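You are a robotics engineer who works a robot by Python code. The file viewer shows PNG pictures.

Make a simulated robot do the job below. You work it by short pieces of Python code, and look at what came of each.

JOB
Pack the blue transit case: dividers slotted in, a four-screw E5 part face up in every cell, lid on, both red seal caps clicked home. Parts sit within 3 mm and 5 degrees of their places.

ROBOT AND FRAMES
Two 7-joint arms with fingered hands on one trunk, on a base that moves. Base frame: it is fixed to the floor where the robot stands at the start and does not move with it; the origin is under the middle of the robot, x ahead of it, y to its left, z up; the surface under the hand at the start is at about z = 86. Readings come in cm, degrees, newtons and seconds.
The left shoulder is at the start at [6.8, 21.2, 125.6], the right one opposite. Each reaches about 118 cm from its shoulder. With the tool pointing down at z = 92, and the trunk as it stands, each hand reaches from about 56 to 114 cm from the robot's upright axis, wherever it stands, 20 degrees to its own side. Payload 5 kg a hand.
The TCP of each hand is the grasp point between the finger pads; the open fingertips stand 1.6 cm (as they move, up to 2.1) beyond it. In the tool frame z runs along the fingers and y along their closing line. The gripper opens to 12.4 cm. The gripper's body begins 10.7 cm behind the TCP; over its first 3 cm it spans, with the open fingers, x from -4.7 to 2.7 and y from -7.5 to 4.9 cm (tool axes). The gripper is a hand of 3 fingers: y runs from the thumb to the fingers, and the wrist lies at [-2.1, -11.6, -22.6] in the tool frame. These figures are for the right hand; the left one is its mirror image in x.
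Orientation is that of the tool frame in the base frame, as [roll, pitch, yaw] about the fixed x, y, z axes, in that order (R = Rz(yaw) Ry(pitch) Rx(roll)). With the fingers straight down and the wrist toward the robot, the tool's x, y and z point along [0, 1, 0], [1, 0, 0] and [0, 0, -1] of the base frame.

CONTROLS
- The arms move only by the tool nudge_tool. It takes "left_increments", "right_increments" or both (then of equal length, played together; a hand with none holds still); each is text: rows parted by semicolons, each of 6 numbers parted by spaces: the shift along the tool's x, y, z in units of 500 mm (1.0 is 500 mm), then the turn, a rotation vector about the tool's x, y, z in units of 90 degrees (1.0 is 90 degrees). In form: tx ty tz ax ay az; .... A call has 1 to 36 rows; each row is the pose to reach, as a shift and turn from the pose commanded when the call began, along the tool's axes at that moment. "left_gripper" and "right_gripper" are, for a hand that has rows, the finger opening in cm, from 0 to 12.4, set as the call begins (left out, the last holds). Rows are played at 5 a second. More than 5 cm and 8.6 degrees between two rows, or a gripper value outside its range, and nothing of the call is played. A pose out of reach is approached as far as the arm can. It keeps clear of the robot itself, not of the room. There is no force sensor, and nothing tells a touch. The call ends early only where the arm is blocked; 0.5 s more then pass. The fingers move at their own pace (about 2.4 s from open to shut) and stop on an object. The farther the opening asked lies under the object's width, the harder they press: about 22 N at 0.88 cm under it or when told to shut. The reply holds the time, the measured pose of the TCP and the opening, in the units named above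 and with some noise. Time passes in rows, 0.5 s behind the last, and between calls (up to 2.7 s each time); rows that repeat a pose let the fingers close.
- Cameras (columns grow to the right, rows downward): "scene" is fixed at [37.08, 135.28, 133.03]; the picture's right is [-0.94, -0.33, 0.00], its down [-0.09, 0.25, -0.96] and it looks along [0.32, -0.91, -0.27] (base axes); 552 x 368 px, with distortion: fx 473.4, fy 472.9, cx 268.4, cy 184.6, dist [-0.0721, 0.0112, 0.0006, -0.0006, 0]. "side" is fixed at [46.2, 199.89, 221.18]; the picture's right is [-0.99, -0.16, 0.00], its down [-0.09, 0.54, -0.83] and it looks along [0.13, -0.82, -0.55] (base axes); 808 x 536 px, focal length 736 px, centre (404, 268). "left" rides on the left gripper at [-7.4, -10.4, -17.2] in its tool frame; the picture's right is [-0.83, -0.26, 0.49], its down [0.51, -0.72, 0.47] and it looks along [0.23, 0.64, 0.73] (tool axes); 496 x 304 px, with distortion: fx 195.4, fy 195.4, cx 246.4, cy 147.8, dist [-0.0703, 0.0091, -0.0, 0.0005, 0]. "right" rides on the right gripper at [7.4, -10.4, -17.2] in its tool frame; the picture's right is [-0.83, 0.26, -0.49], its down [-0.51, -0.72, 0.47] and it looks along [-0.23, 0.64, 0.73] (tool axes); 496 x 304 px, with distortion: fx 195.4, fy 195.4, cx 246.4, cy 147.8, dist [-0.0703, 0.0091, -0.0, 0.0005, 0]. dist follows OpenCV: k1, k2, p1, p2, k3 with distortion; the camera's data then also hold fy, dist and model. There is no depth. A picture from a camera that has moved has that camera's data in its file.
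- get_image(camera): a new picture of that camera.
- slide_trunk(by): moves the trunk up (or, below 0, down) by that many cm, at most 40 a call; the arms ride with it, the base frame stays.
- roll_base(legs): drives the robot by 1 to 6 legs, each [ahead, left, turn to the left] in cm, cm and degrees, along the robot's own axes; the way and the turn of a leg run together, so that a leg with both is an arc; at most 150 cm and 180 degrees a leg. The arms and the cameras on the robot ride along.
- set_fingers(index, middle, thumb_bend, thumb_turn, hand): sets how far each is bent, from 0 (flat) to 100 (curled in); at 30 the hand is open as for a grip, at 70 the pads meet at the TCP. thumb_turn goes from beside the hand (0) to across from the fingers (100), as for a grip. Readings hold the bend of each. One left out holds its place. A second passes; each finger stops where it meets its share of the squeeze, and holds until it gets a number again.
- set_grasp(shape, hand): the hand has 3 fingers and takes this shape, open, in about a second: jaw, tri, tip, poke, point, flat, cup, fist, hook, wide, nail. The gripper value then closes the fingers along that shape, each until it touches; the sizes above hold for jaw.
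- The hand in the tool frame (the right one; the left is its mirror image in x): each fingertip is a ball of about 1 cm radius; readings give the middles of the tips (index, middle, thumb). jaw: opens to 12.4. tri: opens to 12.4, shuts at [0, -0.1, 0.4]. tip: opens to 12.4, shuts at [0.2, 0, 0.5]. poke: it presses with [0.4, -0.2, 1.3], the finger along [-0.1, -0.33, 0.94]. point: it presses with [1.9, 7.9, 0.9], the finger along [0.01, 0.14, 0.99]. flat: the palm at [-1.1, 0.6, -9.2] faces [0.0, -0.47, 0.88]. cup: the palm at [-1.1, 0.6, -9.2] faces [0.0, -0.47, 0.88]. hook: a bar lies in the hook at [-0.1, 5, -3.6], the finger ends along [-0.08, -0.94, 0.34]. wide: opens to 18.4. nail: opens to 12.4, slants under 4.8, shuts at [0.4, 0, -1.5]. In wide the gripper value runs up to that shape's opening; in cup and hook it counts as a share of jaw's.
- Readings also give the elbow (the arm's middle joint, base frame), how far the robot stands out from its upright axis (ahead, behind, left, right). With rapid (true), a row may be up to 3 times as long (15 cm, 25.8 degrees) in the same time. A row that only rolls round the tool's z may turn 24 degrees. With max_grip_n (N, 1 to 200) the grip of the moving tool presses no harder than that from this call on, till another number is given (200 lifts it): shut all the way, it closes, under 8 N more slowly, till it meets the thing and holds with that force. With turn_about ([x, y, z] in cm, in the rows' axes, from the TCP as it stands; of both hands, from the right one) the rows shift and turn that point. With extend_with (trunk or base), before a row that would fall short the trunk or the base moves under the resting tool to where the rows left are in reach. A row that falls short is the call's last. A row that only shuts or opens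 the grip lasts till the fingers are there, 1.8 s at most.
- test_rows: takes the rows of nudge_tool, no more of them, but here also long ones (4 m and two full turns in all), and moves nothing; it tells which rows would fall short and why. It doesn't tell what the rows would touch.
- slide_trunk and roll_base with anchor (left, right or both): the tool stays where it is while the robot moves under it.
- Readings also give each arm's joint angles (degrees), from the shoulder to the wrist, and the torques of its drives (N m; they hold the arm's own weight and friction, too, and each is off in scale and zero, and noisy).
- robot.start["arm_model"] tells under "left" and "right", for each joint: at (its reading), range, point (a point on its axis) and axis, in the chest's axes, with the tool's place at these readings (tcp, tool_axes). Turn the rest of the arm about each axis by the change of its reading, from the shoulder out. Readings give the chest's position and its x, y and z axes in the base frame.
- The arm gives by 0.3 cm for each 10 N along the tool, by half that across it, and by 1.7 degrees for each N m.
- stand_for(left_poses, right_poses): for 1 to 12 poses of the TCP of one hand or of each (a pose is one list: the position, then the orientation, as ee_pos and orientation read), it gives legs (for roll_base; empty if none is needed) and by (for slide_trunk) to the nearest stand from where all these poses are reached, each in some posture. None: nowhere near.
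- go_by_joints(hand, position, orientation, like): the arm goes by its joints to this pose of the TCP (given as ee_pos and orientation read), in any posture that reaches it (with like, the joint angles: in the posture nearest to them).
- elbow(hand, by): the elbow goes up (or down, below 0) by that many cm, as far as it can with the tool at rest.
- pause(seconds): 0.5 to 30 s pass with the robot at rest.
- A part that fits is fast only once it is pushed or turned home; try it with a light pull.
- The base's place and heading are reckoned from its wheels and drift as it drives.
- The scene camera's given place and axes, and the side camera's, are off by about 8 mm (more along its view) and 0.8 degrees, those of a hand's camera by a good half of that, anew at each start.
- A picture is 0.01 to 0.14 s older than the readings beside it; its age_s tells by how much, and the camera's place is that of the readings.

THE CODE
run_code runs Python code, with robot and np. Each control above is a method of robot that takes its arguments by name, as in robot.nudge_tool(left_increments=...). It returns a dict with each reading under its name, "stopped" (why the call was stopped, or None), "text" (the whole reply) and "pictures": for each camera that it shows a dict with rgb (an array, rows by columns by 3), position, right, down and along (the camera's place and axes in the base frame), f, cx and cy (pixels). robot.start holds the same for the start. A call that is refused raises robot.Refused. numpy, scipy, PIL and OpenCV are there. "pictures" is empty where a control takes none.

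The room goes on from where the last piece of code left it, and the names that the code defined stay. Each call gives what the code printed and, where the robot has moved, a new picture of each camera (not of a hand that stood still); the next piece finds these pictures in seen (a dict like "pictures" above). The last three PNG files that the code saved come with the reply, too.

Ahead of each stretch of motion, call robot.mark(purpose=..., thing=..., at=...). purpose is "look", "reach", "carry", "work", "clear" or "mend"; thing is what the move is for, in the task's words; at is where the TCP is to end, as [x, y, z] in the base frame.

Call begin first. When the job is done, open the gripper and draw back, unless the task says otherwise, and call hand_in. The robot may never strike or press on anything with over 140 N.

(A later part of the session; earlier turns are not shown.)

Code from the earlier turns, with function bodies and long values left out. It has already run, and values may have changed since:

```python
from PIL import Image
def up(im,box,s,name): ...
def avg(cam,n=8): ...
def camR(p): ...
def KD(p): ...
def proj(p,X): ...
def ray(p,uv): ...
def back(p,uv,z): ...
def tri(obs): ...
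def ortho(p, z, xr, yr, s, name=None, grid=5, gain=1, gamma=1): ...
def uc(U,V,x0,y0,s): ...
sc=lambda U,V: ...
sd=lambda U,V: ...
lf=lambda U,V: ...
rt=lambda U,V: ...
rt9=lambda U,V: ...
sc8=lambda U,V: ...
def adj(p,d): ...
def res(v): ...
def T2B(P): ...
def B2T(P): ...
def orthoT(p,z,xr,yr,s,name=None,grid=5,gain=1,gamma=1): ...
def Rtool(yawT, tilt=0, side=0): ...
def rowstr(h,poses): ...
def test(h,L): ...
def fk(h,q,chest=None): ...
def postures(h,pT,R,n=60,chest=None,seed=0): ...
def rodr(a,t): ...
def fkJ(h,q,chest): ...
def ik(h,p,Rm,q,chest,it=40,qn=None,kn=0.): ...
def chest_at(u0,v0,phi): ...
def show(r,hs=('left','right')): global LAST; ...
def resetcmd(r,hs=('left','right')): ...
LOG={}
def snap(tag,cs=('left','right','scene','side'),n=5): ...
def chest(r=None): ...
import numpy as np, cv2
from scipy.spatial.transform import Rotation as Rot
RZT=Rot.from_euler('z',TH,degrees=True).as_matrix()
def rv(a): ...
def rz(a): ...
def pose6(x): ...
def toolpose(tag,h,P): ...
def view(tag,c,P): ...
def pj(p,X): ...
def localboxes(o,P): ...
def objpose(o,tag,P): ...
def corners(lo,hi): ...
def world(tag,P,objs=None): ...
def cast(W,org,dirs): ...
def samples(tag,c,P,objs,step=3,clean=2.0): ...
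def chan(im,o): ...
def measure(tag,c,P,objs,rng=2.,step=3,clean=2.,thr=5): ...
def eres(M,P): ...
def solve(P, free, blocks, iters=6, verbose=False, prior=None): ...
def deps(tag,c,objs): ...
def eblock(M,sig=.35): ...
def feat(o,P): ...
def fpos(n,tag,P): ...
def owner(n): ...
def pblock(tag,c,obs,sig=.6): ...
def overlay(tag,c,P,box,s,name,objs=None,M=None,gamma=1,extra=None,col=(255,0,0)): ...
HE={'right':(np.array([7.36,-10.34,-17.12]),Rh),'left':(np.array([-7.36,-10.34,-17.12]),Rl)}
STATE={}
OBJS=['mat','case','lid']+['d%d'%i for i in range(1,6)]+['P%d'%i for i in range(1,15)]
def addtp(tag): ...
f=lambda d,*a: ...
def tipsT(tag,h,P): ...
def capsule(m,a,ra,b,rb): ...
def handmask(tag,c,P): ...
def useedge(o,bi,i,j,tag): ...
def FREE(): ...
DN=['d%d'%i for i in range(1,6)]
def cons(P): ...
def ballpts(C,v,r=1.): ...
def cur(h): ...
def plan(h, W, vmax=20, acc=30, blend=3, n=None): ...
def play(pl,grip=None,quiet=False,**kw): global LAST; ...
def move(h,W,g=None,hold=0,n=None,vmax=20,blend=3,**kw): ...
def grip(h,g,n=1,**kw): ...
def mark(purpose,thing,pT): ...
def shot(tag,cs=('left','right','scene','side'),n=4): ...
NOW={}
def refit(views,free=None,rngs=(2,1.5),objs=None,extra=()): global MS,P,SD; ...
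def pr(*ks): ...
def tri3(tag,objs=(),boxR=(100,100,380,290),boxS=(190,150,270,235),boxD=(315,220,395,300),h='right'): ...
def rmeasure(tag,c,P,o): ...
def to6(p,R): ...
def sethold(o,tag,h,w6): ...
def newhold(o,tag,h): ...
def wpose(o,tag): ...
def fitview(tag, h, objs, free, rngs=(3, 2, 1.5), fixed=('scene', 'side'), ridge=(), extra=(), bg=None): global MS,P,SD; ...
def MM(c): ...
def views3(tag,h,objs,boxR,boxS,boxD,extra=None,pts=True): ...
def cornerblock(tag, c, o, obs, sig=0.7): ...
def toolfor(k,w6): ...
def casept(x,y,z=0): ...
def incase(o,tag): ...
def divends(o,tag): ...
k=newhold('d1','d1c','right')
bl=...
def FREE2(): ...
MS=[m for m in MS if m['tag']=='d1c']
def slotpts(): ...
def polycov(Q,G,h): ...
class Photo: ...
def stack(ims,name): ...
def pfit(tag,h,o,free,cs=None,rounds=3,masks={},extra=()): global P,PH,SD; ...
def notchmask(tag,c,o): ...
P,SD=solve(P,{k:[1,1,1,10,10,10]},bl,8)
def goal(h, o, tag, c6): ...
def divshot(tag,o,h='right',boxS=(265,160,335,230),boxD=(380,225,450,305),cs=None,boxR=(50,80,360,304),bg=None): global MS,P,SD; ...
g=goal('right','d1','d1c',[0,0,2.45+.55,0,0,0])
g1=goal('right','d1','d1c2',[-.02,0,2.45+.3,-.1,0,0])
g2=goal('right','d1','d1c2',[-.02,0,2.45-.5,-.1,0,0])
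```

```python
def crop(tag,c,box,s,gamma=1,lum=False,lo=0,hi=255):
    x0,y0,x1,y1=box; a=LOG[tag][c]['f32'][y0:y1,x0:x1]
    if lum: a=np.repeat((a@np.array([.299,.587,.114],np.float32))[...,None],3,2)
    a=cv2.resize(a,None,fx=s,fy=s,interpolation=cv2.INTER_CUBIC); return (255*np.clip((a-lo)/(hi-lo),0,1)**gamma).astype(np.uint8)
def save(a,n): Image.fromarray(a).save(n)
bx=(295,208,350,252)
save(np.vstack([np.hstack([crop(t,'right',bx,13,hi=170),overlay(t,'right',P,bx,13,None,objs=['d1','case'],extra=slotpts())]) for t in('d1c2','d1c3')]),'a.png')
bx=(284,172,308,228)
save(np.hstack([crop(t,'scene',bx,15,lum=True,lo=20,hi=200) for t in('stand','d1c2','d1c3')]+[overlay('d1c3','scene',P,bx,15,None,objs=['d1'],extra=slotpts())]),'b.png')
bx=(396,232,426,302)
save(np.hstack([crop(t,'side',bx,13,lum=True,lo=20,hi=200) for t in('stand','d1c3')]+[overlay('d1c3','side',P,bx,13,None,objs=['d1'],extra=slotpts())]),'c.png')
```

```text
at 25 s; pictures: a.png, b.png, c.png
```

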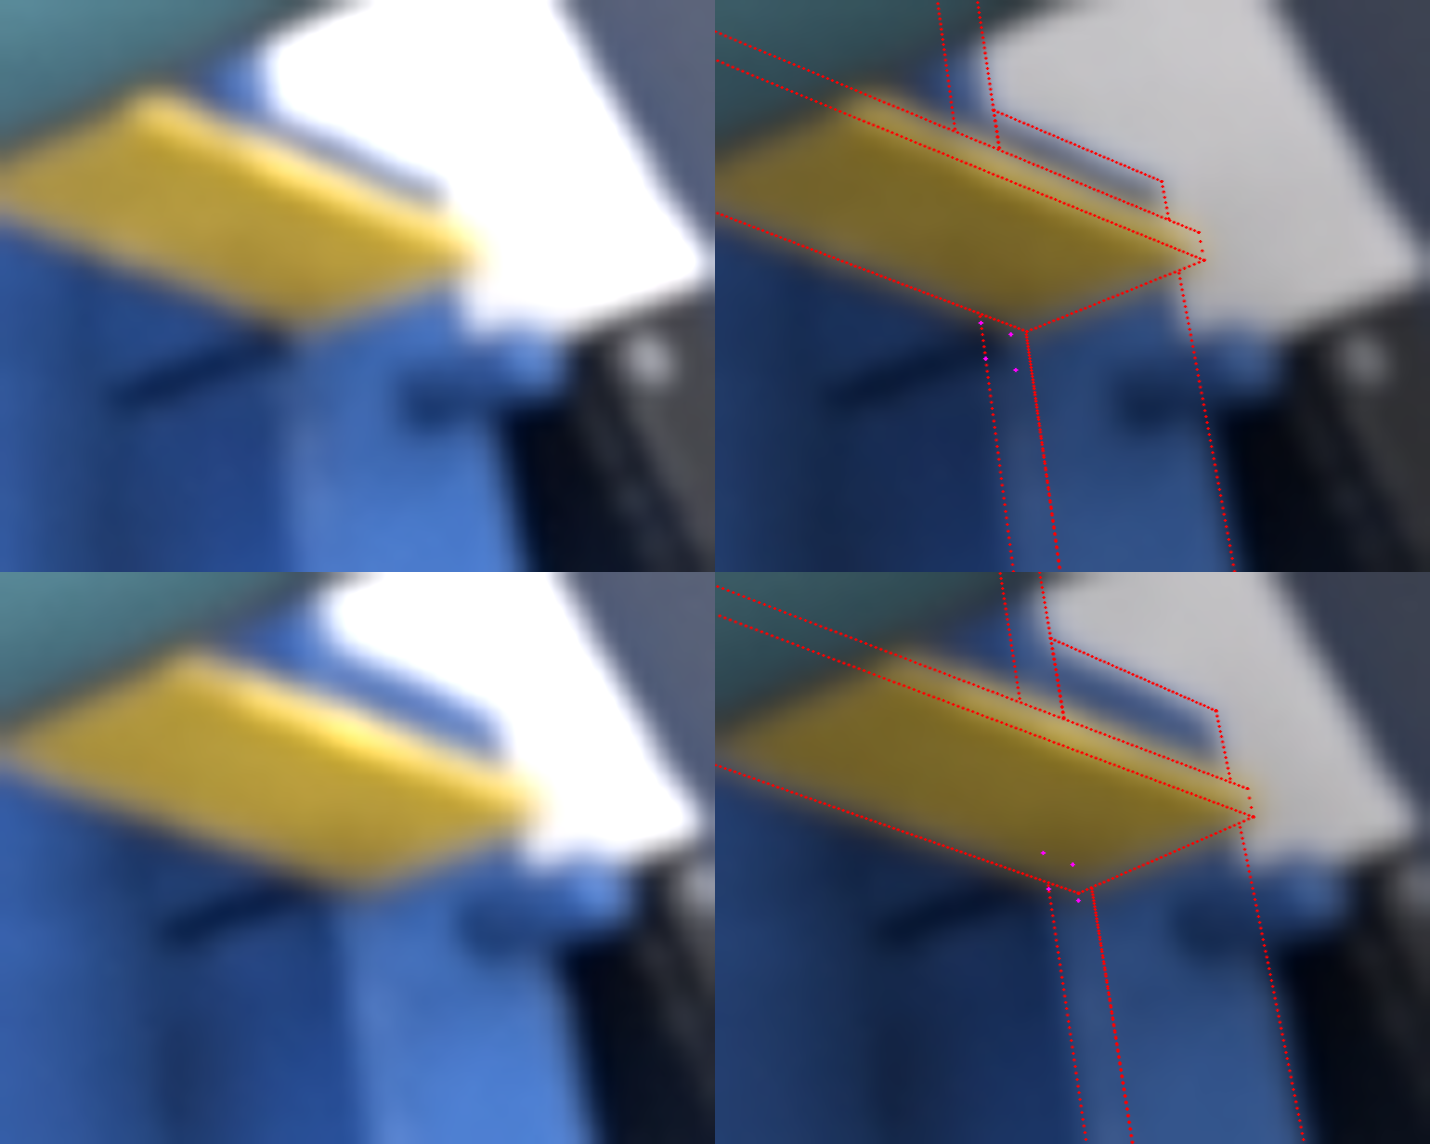

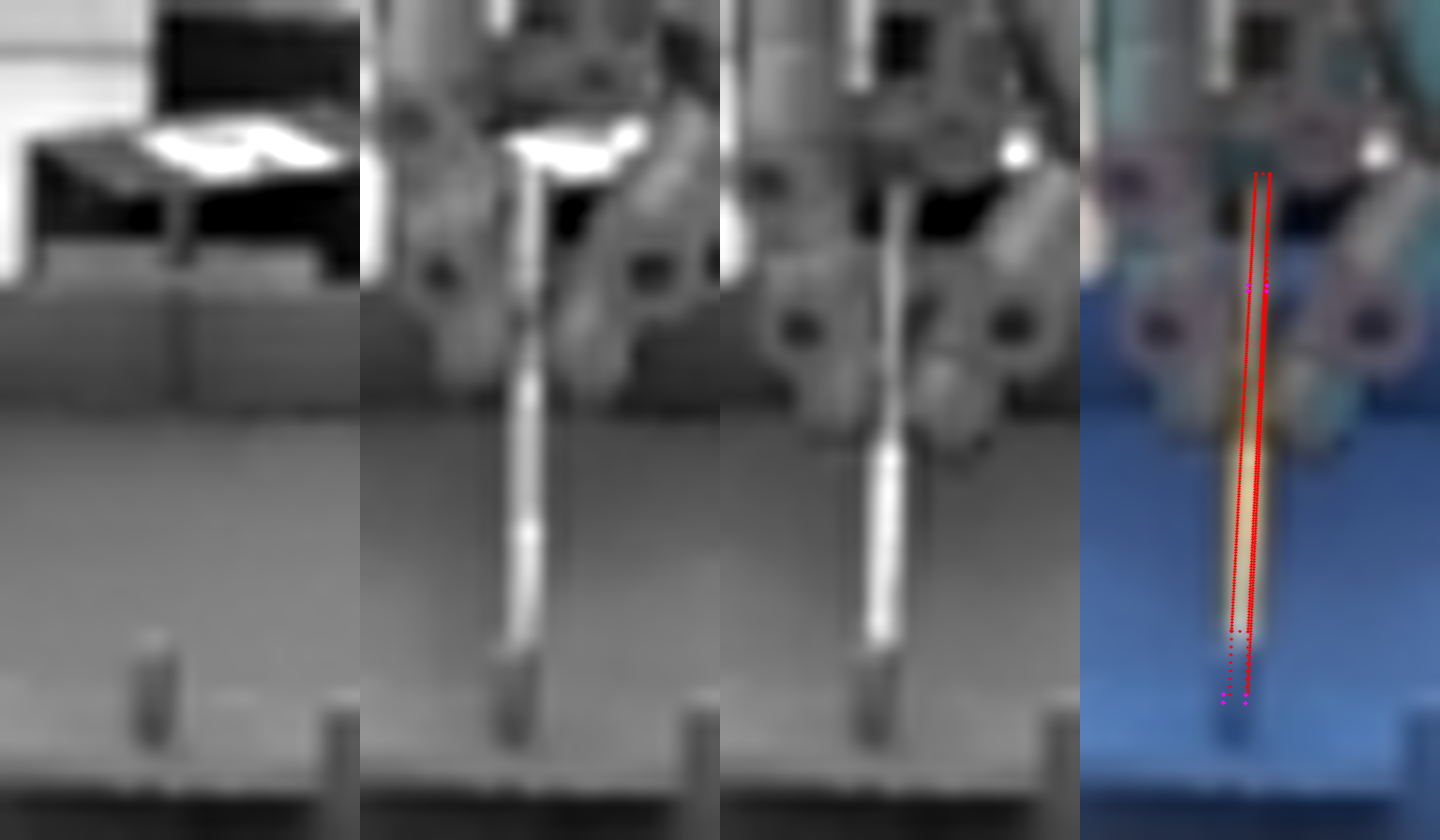

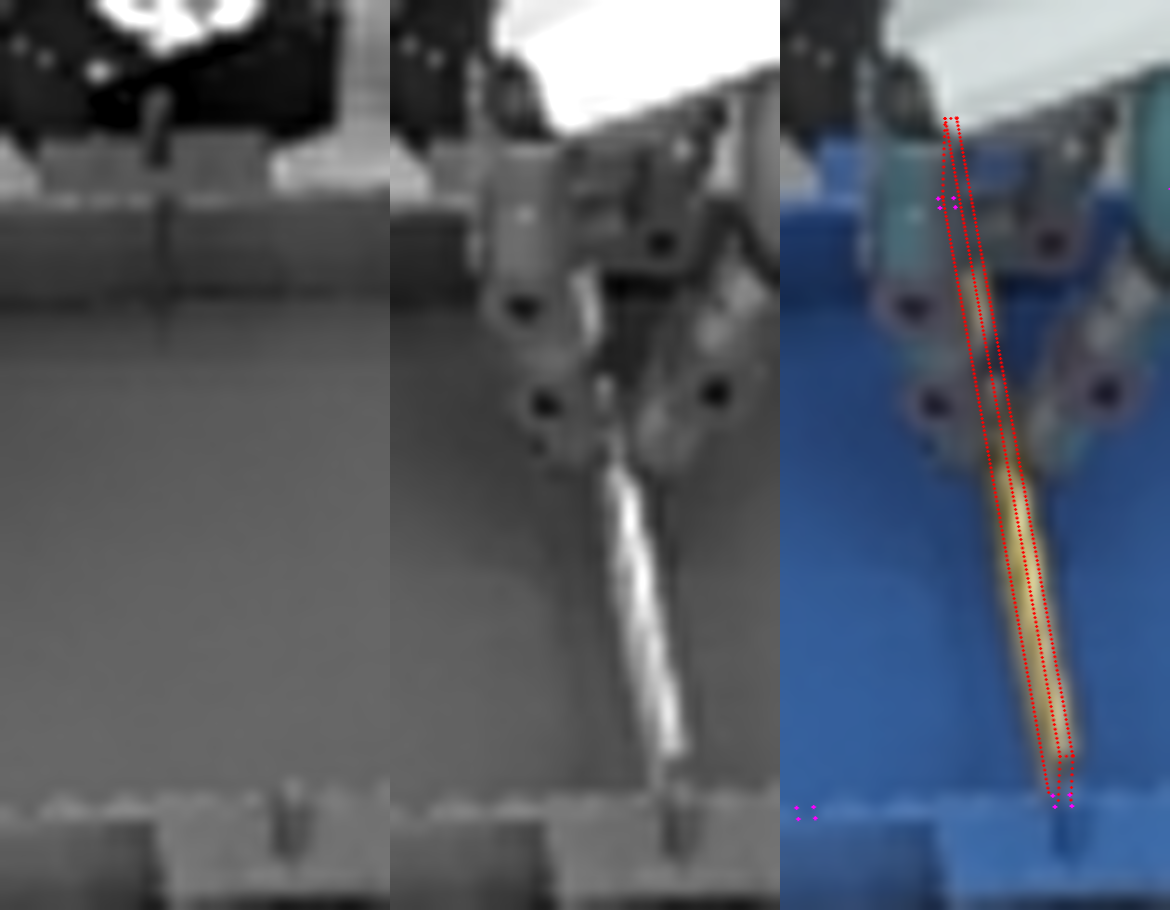

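```python
c=incase('d1','d1c3')
g1=goal('right','d1','d1c3',c+[0.02,.16,0,0,0,0]); g2=goal('right','d1','d1c3',c+[0.02,.16,-.35,0,2.2,0])
r=move('right',[g1,(g2[0],g2[1],2)],vmax=.7,blend=.05)
divshot('d1c4','d1')
```

```text
t 26.4 stopped None chest [9.79, 20.82, 126.49]
right T [ 71.   -13.29  91.42] ori [172.2, -2.4, 97.9] gap 0.0 dcmd [ 0.03  0.07 -0.09] [ 0.11 -0.11 -0.17]
   q [56.2, 73.1, -44.9, 133.2, 30.5, -68.8, 69.3] elbow [ 28. -49. 113.] tips [[0.3, 0.86, 0.43], [-1.34, -0.28, -7.07], [0.05, -0.94, 0.3]] tq [18.83, 24.69, 16.98, 5.94, -1.22, 1.21, 0.16]
tp [-0.07 -0.08  0.02  0.01  0.16 -0.05] 0.4059545117860436
[('right', 3209, 5.9, [81.0, -32.0, -34.0, 74.0]), ('scene', 243, 9.4, [56.0, 66.0, -77.0, 55.0]), ('side', 266, 8.4, [127.0, 10.0, -17.0, 23.0])]
d1@Rd1c4 [ 0.18  0.08  0.01  6.24 -0.64  8.91] [0.   0.   0.01 0.02 0.04 0.05]
d1 in case [ 0.01  0.1   1.58 -0.42  0.9   1.12] bottom ends [ 0.06 13.39 -0.66] [ -0.14 -13.11  -1.08]
at 26 s; pictures: scene, right, side, c.png, a.png, b.png
```

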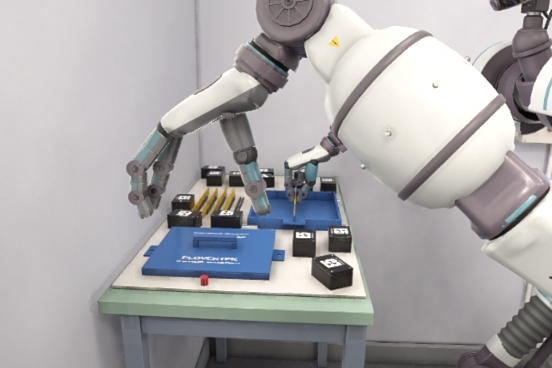

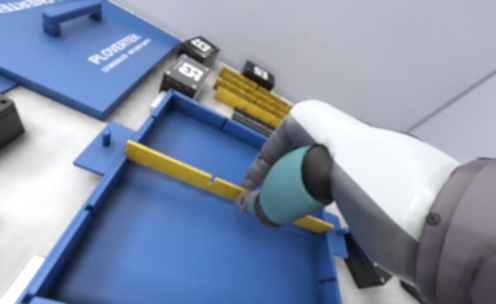

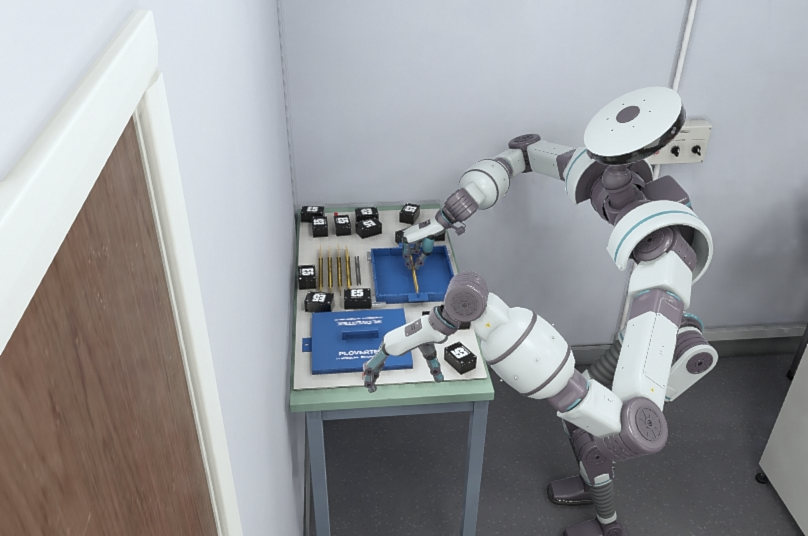

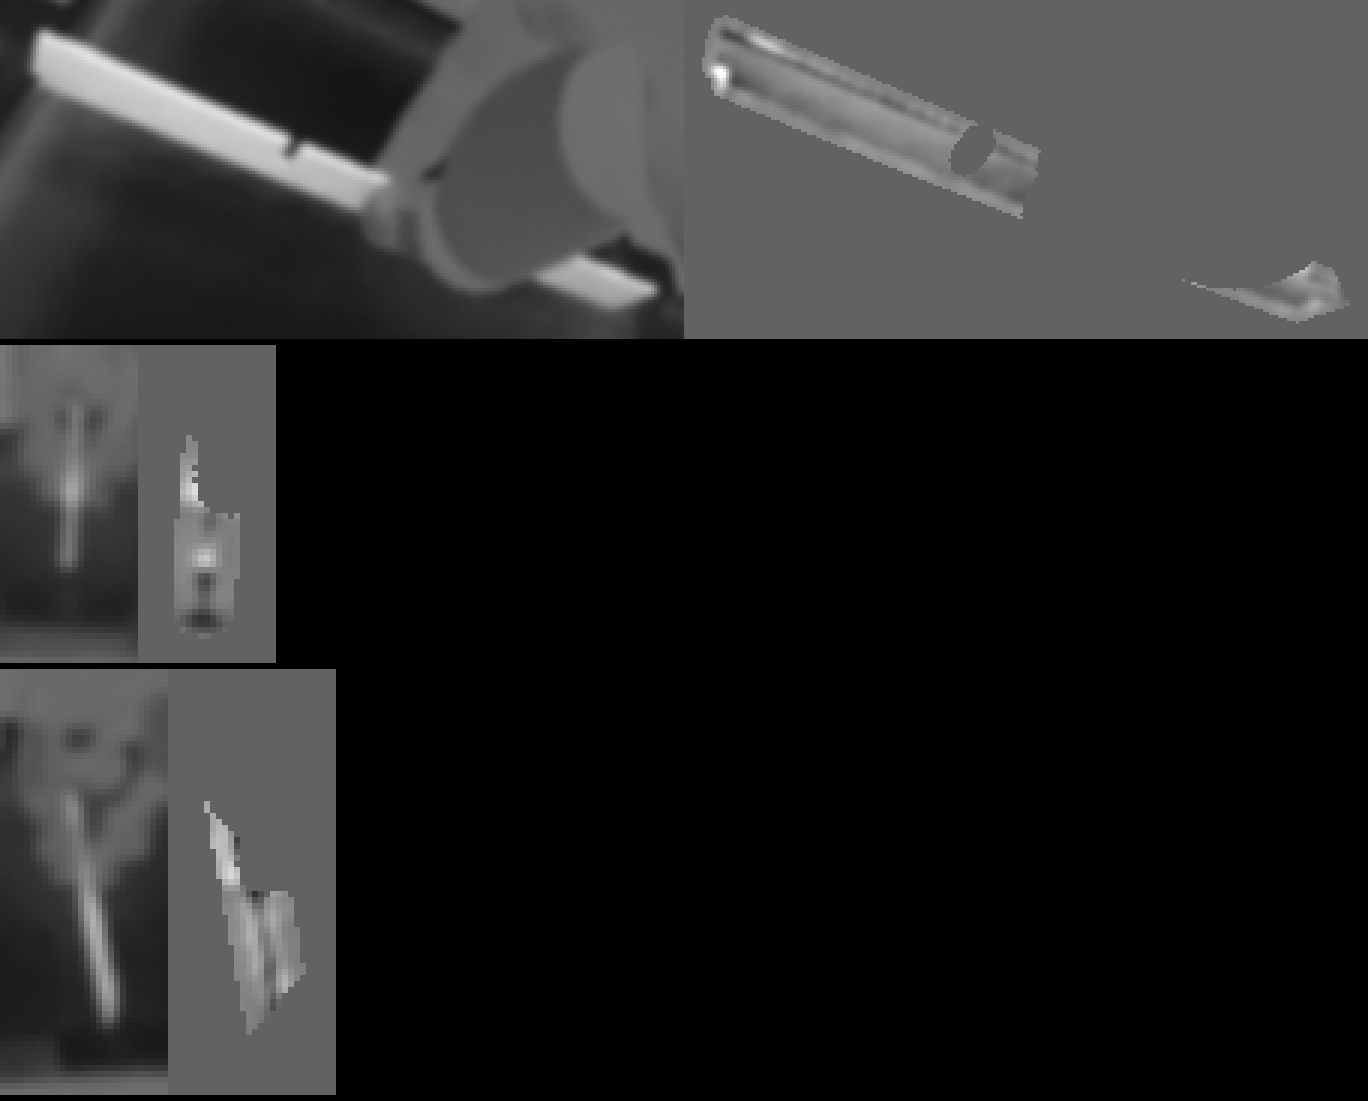

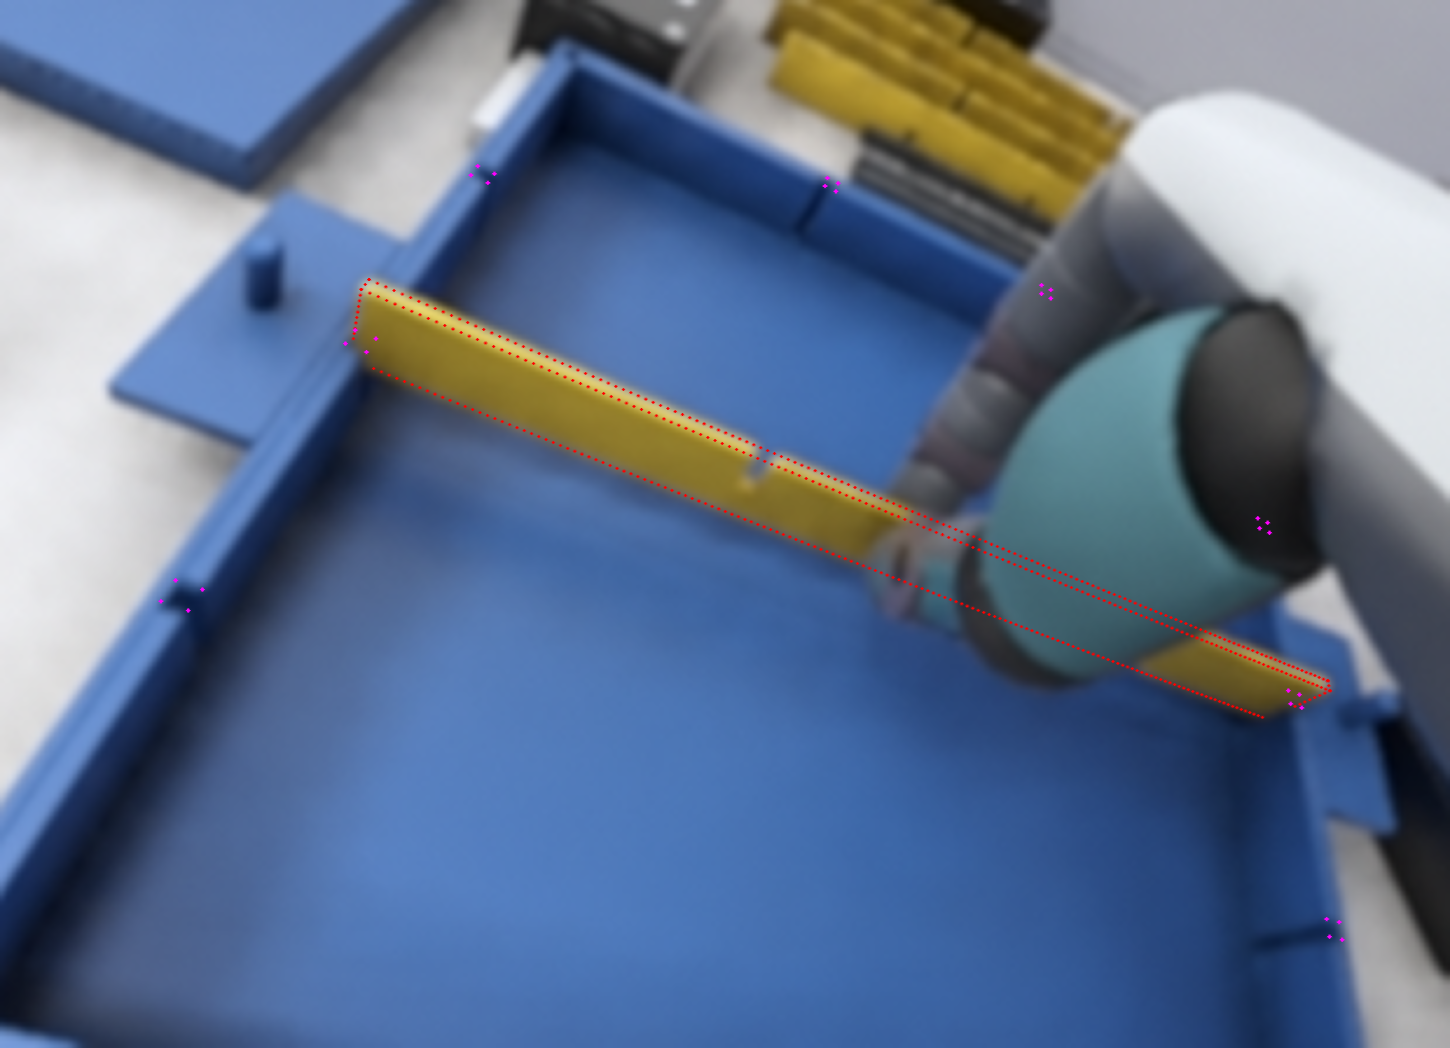

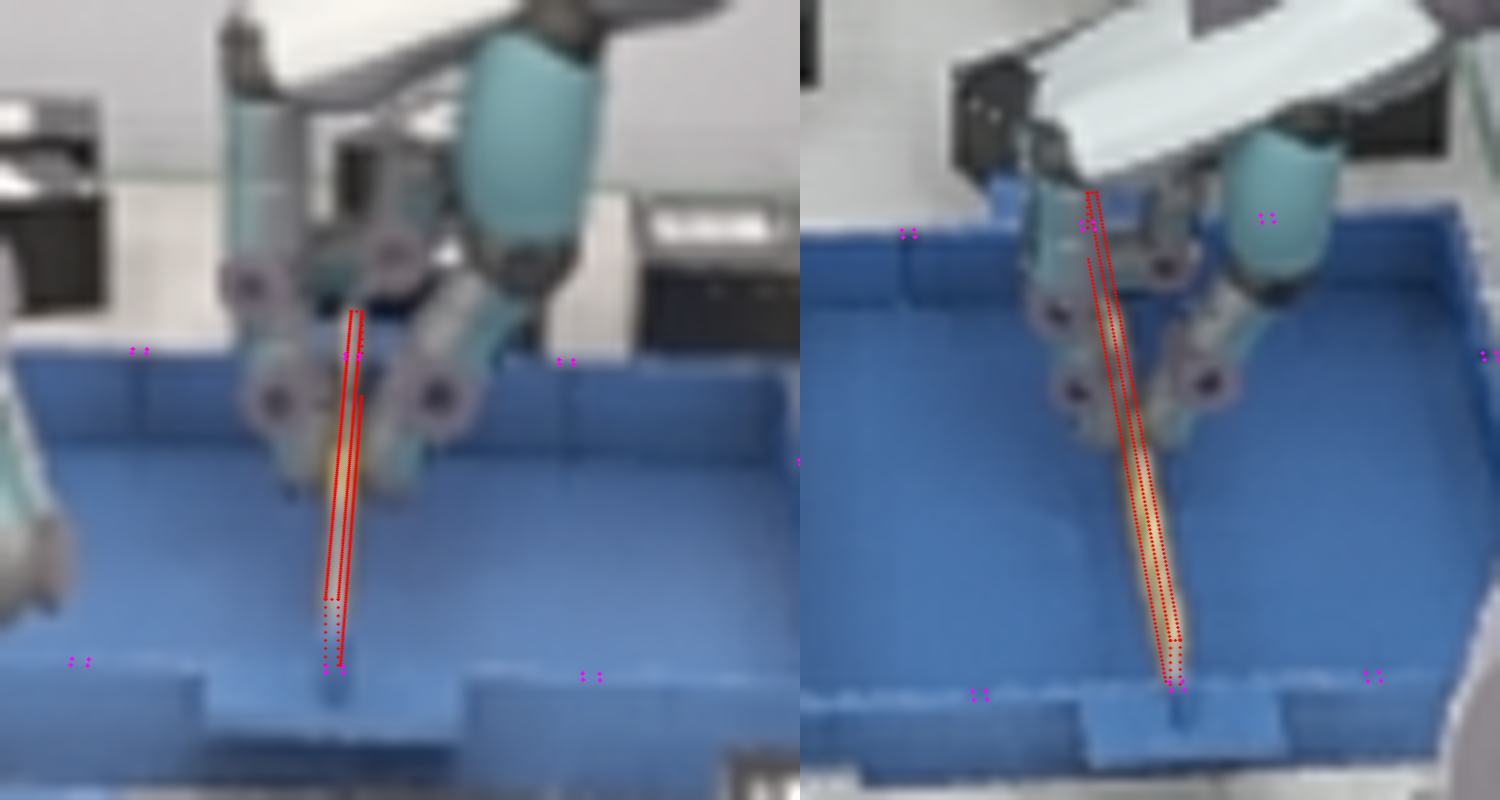

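```python
g=goal('right','d1','d1c4',[0.03,.05,-.35,-.1,0,.5])
r=move('right',[g],vmax=2.5)
divshot('d1c5','d1',cs=('right',))
```

```text
t 27.7 stopped None chest [9.77, 20.81, 126.5]
right T [ 70.81 -13.45  89.57] ori [171.6, -1.7, 98.4] gap 0.0 dcmd [-0.18 -0.04 -0.01] [ 0.25 -0.01 -0.01]
   q [54.5, 72.5, -45.7, 132.8, 27.2, -67.6, 69.8] elbow [ 27. -48. 112.] tips [[0.3, 0.86, 0.43], [-1.34, -0.28, -7.07], [0.05, -0.94, 0.3]] tq [18.09, 23.56, 14.8, 6.48, -0.94, 0.82, 0.0]
tp [-0.03  0.    0.06  0.07  0.06 -0.04] 0.3909862959406024
[('right', 3267, 11.3, [60.0, -36.0, -169.0, 105.0])]
d1@Rd1c5 [-0.48 -0.4   1.37  5.46 -1.91  5.11] [0.04 0.03 0.07 0.13 0.23 0.19]
d1 in case [-0.97 -0.25  1.04 -0.81 -0.94 -3.32] bottom ends [-0.64 12.96 -1.62] [ -1.03 -13.54  -1.19]
at 28 s; pictures: scene, right, side, c.png, a.png, b.png
```

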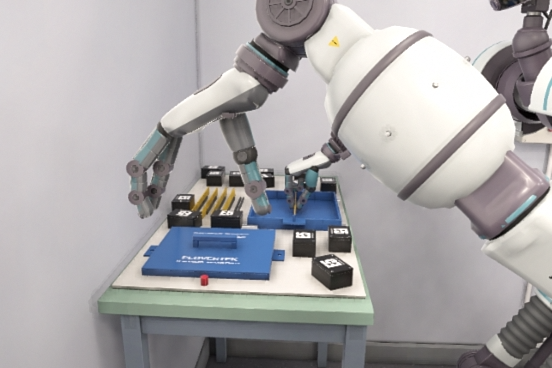

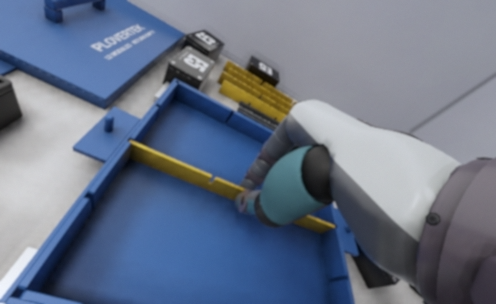

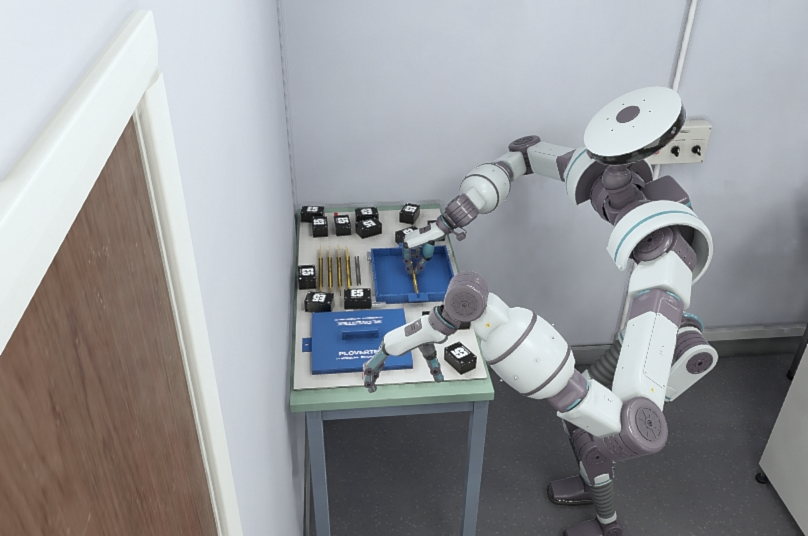

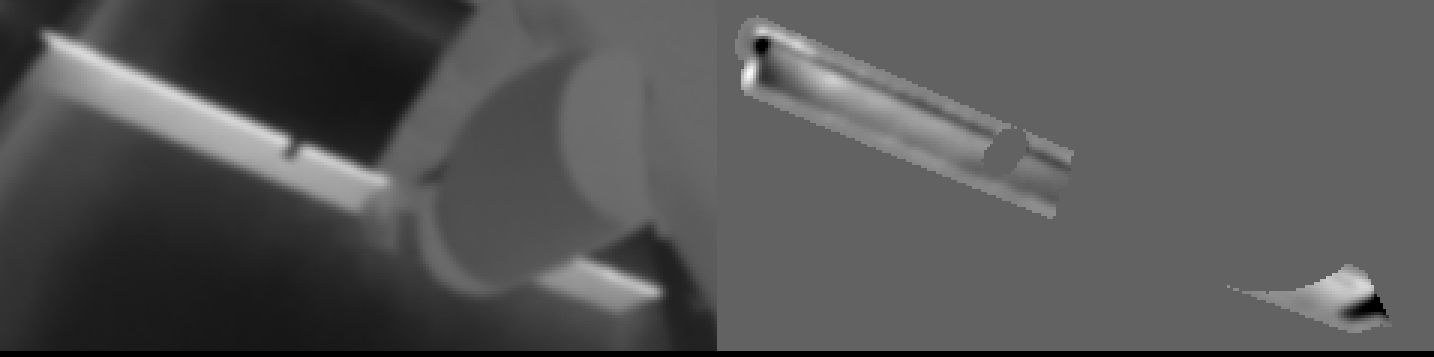

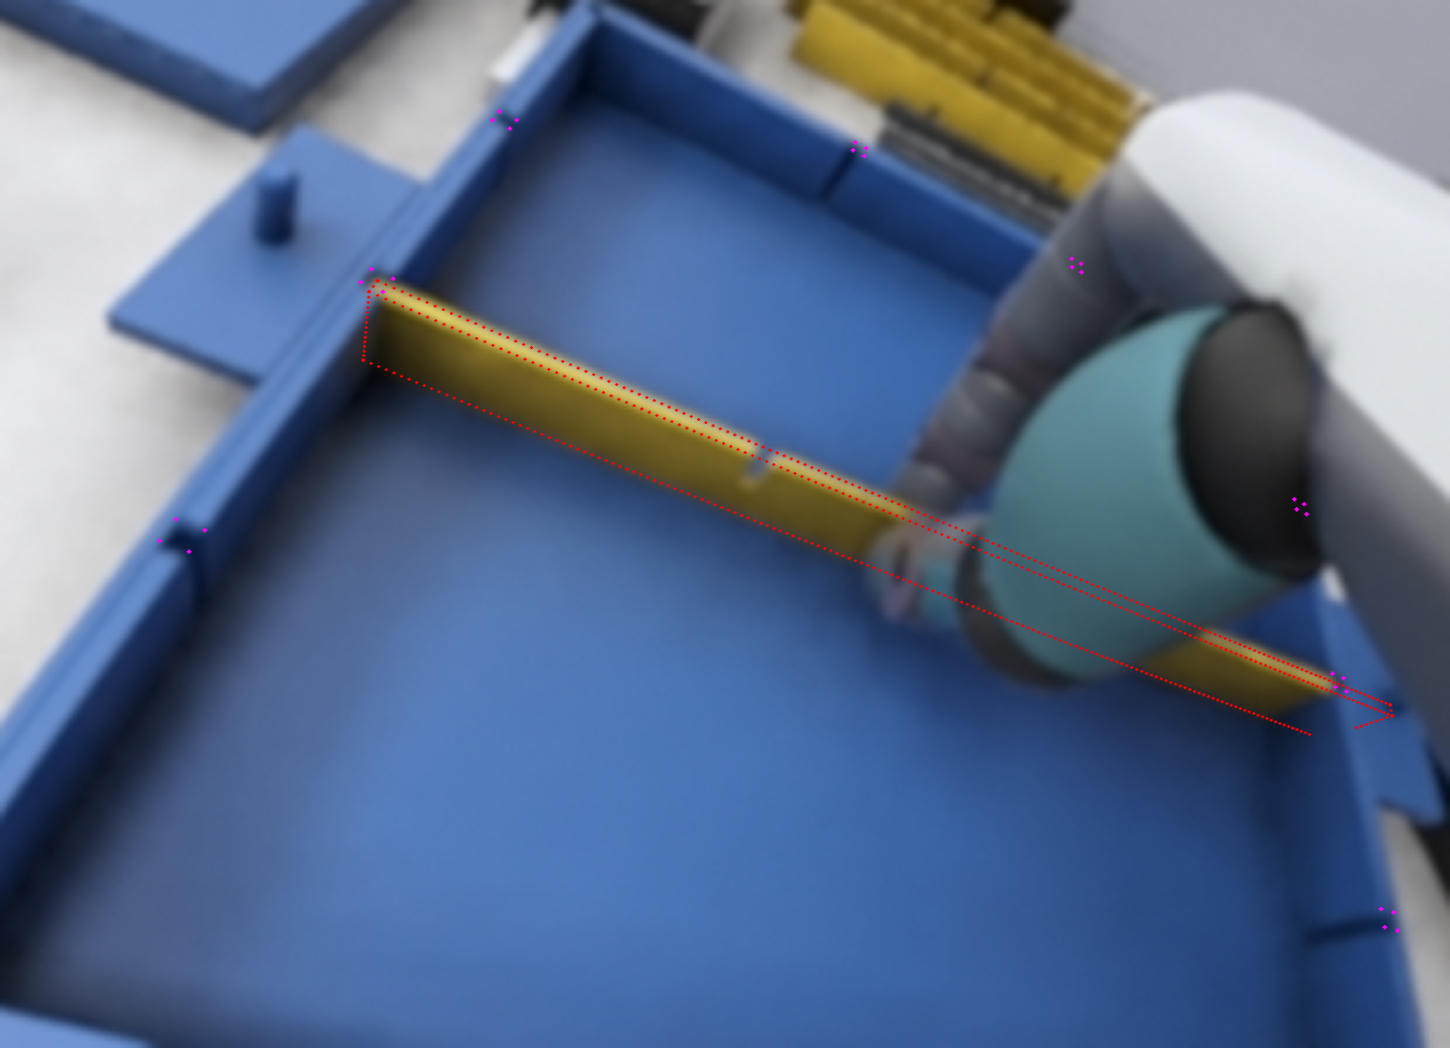

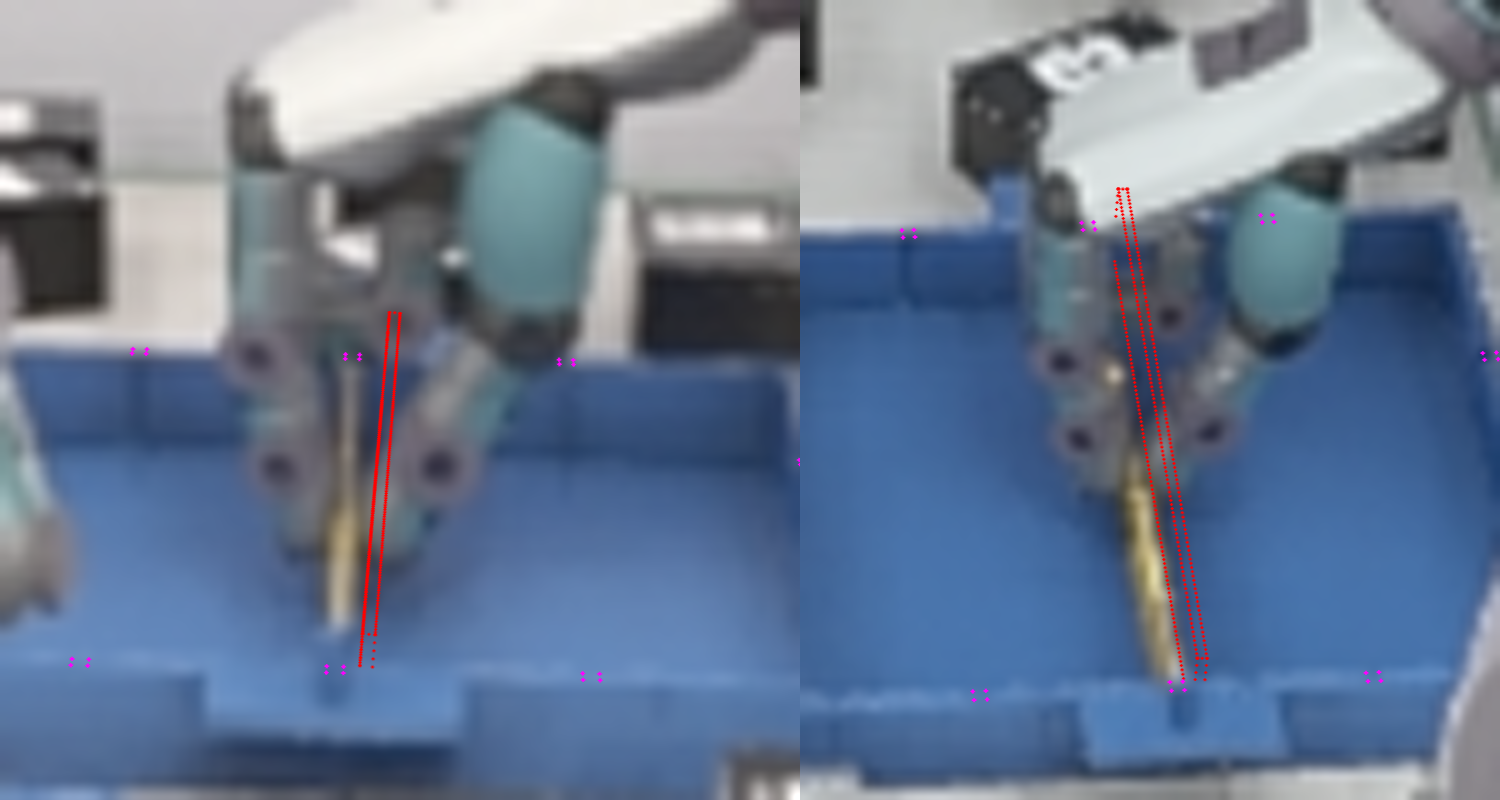

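```python
pr(*DN)
def setworld(o,key,w6): P[key]=np.array(w6,float); NOW[o]=key
setworld('d1','d1in',np.r_[casept(0,0,-.35),P['case'][3],0,0])
mark('clear','first divider',cur('right')[0]+[0,0,4])
r=grip('right',.9,n=1)
p,R=cur('right'); t=P['d3'][:3]+[.03,-.1,0]
mark('reach','second divider',t)
r=move('right',[(p+[0,0,4.5],None,8),(t+[0,0,4.5],Rtool(-6.6,-4)),(t+[0,0,1.2],None,6)],blend=3)
def rebase(tag,h,bg=None,quiet=False):
    global P,SD
    tpk='tp:%s:%s'%(tag,h)
    for rg in(2.5,1.5):
        m=measure(tag,h,P,bg or [o for o in OBJS if '@' not in (STATE[tag].get(o) or '')],rng=rg); P,SD=solve(P,{tpk:[.05]*3+[.1]*3},[eblock(m)],4)
    tp,tR=toolpose(tag,h,P); cp,cR=next(iter(LOG[tag].values()))['cmd'][h]
    if not quiet: print('tp',P[tpk],'rms',eres(m,P).std().round(2),'tool',tp,'off cmd',tp-B2T(cp))
    return tp-B2T(cp)
shot('d3h'); off=rebase('d3h','right'); print(tipsT('d3h','right',P))
tri3('d3h',objs=['d3','d1'],boxR=(20,80,380,304),boxS=(180,150,260,235),boxD=(305,220,385,300))
```

```text
d1 [ 88.62 -18.45  89.42  -0.34   0.     0.  ] None
d2 [ 91.68 -18.52  89.42  -0.09   0.     0.  ] None
d3 [ 94.67 -18.54  89.43  -0.13   0.     0.  ] None
d4 [ 97.63 -18.56  89.48   0.16   0.     0.  ] None
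d5 [100.66 -18.51  89.41  -0.47   0.     0.  ] None
t 29.2 stopped None chest [9.79, 20.8, 126.49]
right T [ 70.79 -13.45  89.53] ori [171.7, -1.7, 98.4] gap 0.83 dcmd [-0.2  -0.04 -0.05] [ 0.26  0.09 -0.01]
   q [54.5, 72.5, -45.7, 132.8, 27.2, -67.6, 69.8] elbow [ 27. -48. 112.] tips [[0.27, 1.4, 0.54], [-1.3, -0.42, -6.04], [0.12, -1.47, 0.34]] tq [18.84, 24.18, 17.03, 6.2, -1.25, 1.05, 0.13]
t 32.2 stopped None chest [9.99, 20.82, 126.52]
right T [ 94.83 -18.54  90.65] ori [175.9, 0.1, 98.3] gap 0.9 dcmd [0.13 0.1  0.02] [-0.11 -0.09  0.2 ]
   q [74.5, 51.9, -47.2, 94.3, 40.3, -67.0, 41.3] elbow [ 42. -39. 106.] tips [[0.34, 1.46, 0.57], [-1.36, -0.43, -5.67], [0.12, -1.47, 0.34]] tq [34.39, 17.34, 18.69, 7.65, -0.86, 1.47, -0.02]
tp [-0.04 -0.12  0.04  0.03  0.09 -0.02] rms 0.46 tool [ 94.77 -18.62  90.66] off cmd [0.08 0.01 0.03]
[[ 96.3  -18.45  90.19]
 [ 93.8  -19.89  96.28]
 [ 93.35 -18.34  90.22]]
at 32 s; pictures: scene, right, side, a.png, b.png
```

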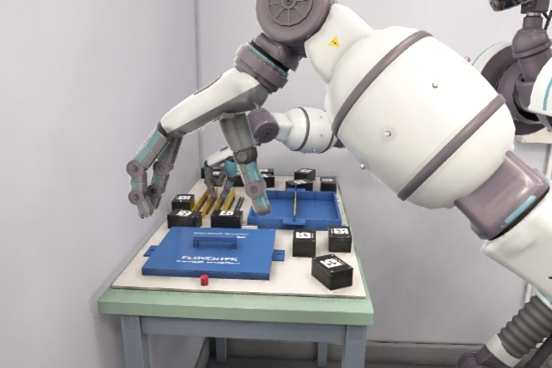

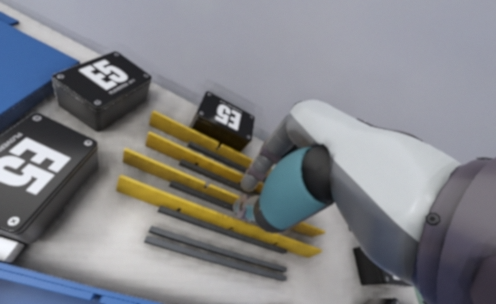

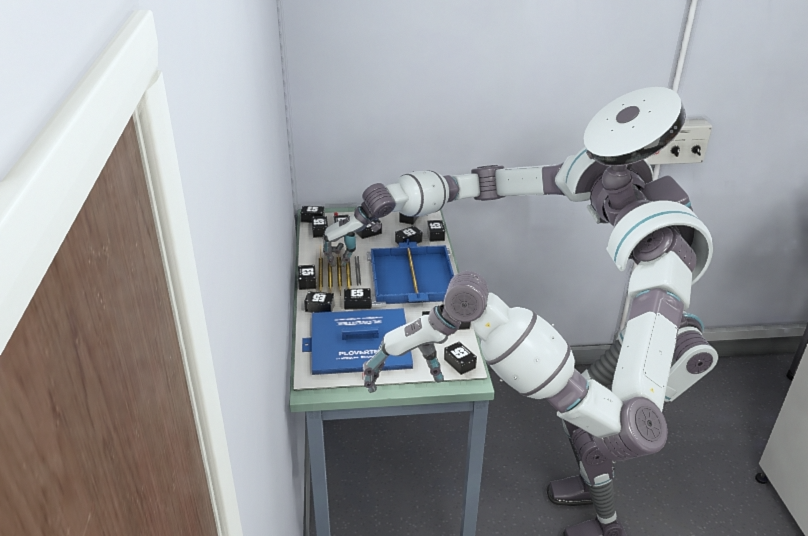

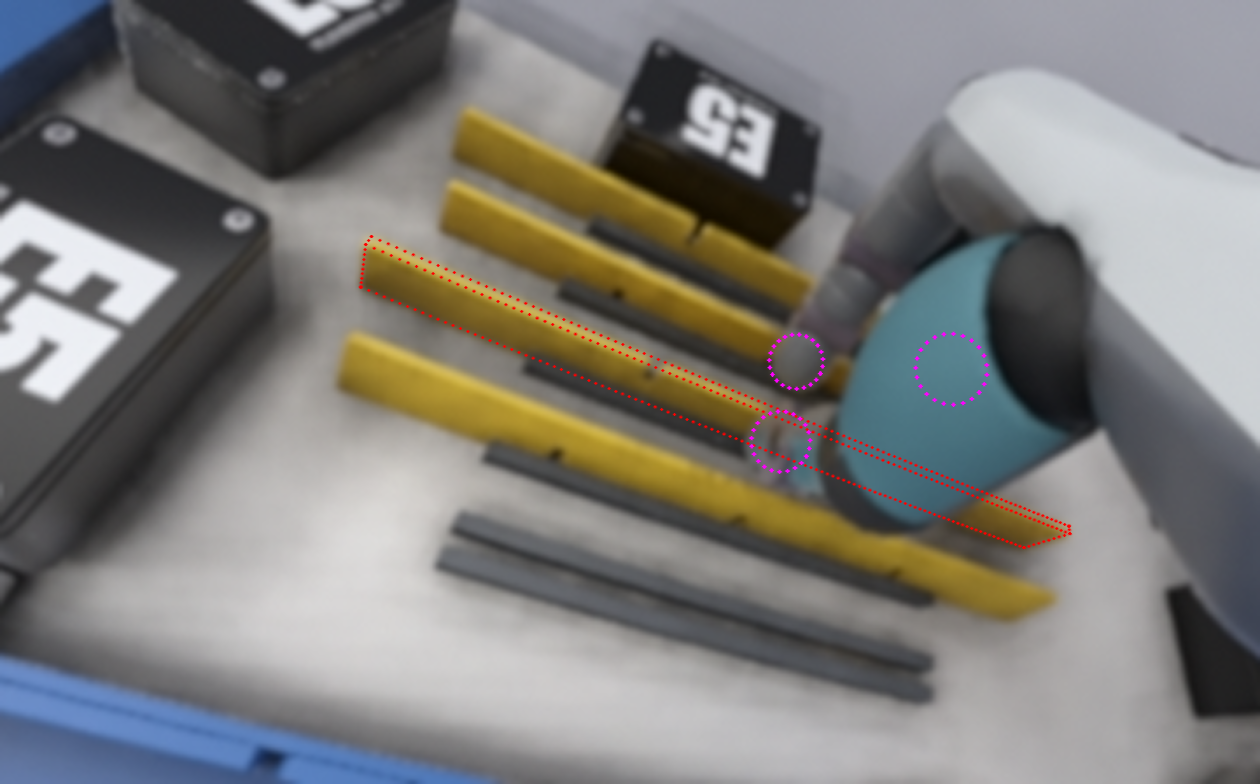

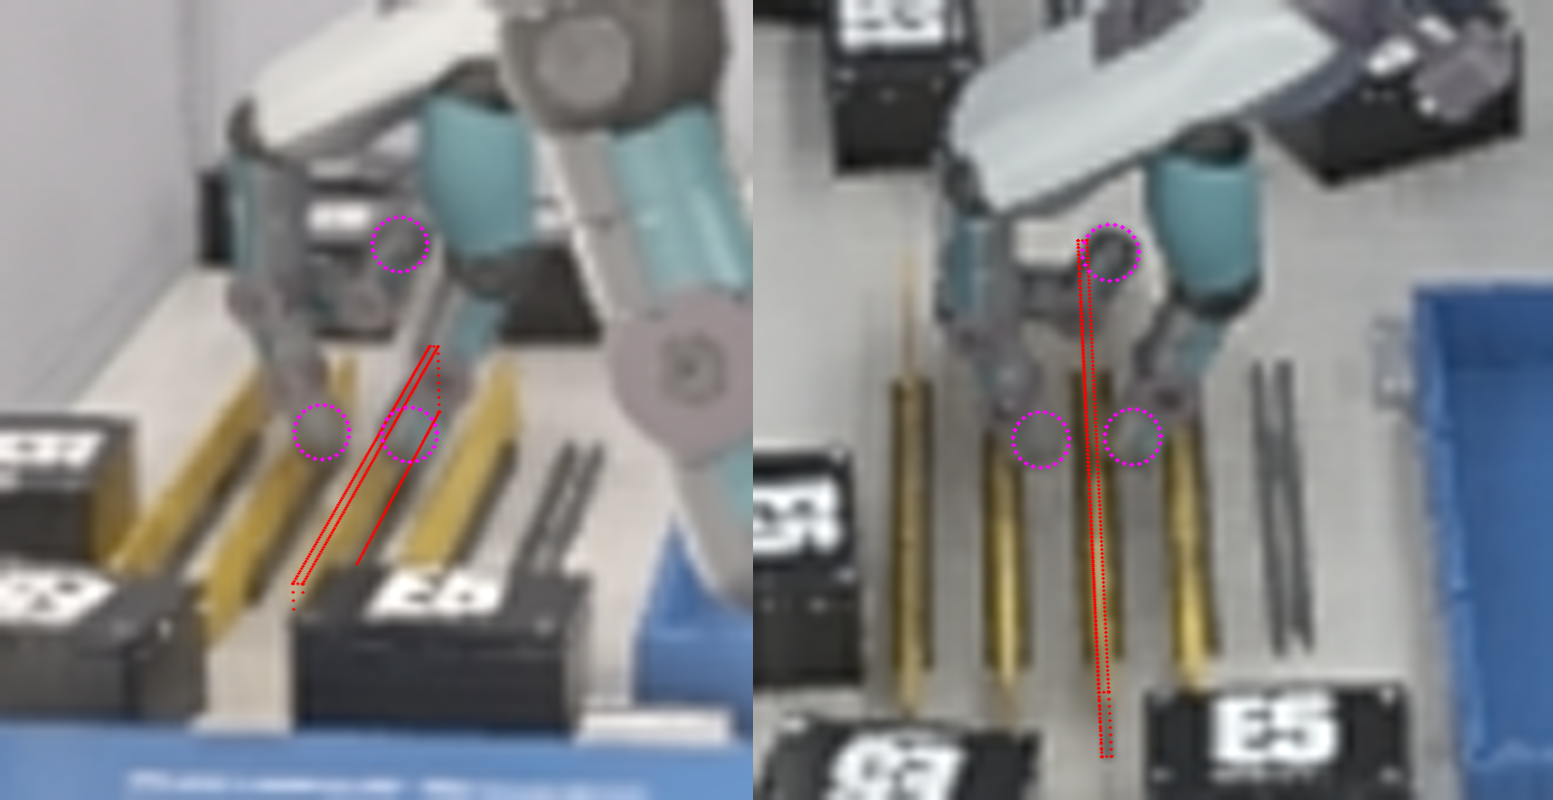

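```python
t=P['d3'][:3]+[0,-.15,-.03]-off
r=move('right',[(t,None)],g=.7,vmax=3)
r=grip('right',0,n=1,max_grip_n=10)
assert r['right_fingertips'][0][1]<1.05
P['dstd@R']=np.array([.19,.05,0,6.3,0,8.])
tp,tR=toolfor('dstd@R',np.r_[casept(6.05,.05,2.45+.9),P['case'][3]-.2,0,0])
mark('carry','second divider',casept(6.05,0,0))
p,R=cur('right')
r=move('right',[(p+[0,0,5.8],None,6),(tp+[0,0,1.8],tR),(tp,None,3)],vmax=13,blend=2)
NOW['d3']='dstd@R'
divshot('d3c','d3',boxS=(240,160,310,230),boxD=(360,225,430,305),cs=('right','side'))
```

```text
t 33.1 stopped None chest [9.97, 20.8, 126.52]
right T [ 94.41 -18.61  89.35] ori [175.8, 0.0, 98.4] gap 0.51 dcmd [-0.18  0.09 -0.01] [-0.02 -0.2   0.3 ]
   q [73.4, 52.0, -47.3, 94.3, 39.5, -65.9, 41.7] elbow [ 42. -40. 106.] tips [[0.31, 1.31, 0.5], [-1.36, -0.43, -5.67], [-0.01, -1.35, 0.35]] tq [34.58, 17.34, 18.55, 7.4, -0.85, 1.54, 0.13]
t 34.4 stopped None chest [9.97, 20.81, 126.52]
right T [ 94.42 -18.61  89.4 ] ori [175.8, 0.0, 98.4] gap 0.0 dcmd [-0.17  0.09  0.04] [-0.02 -0.2   0.3 ]
   q [73.4, 52.0, -47.3, 94.3, 39.5, -66.0, 41.7] elbow [ 42. -39. 106.] tips [[0.29, 0.9, 0.65], [-1.31, -0.47, -6.47], [-0.06, -0.83, 0.47]] tq [33.66, 17.26, 18.91, 7.23, -0.77, 1.54, 0.06]
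t 37.9 stopped None chest [9.81, 20.8, 126.42]
right T [ 76.77 -13.62  93.19] ori [172.3, -1.0, 98.0] gap 0.0 dcmd [-0.2  -0.13 -0.07] [ 0.15  0.24 -0.01]
   q [63.4, 67.1, -45.6, 126.3, 33.7, -72.0, 62.4] elbow [ 32. -46. 110.] tips [[0.31, 0.89, 0.53], [-1.3, -0.15, -7.1], [-0.06, -0.83, 0.47]] tq [22.52, 21.63, 17.43, 5.67, -1.14, 1.18, -0.01]
tp [-0.07  0.    0.07 -0.01 -0.14 -0.02] 0.434574038224726
[('right', 3027, 4.3, [94.0, -31.0, -17.0, 47.0]), ('side', 400, 7.9, [98.0, -31.0, -22.0, 35.0])]
d3@Rd3c [ 0.32  0.19 -0.08  9.36  0.1   8.91] [0.   0.   0.01 0.02 0.04 0.05]
d3 in case [ 5.97  0.08  3.34  2.83 -0.27  0.96] bottom ends [ 5.28 13.3   0.83] [  6.59 -13.16   0.95]
at 38 s; pictures: scene, right, side, c.png, a.png, b.png
```

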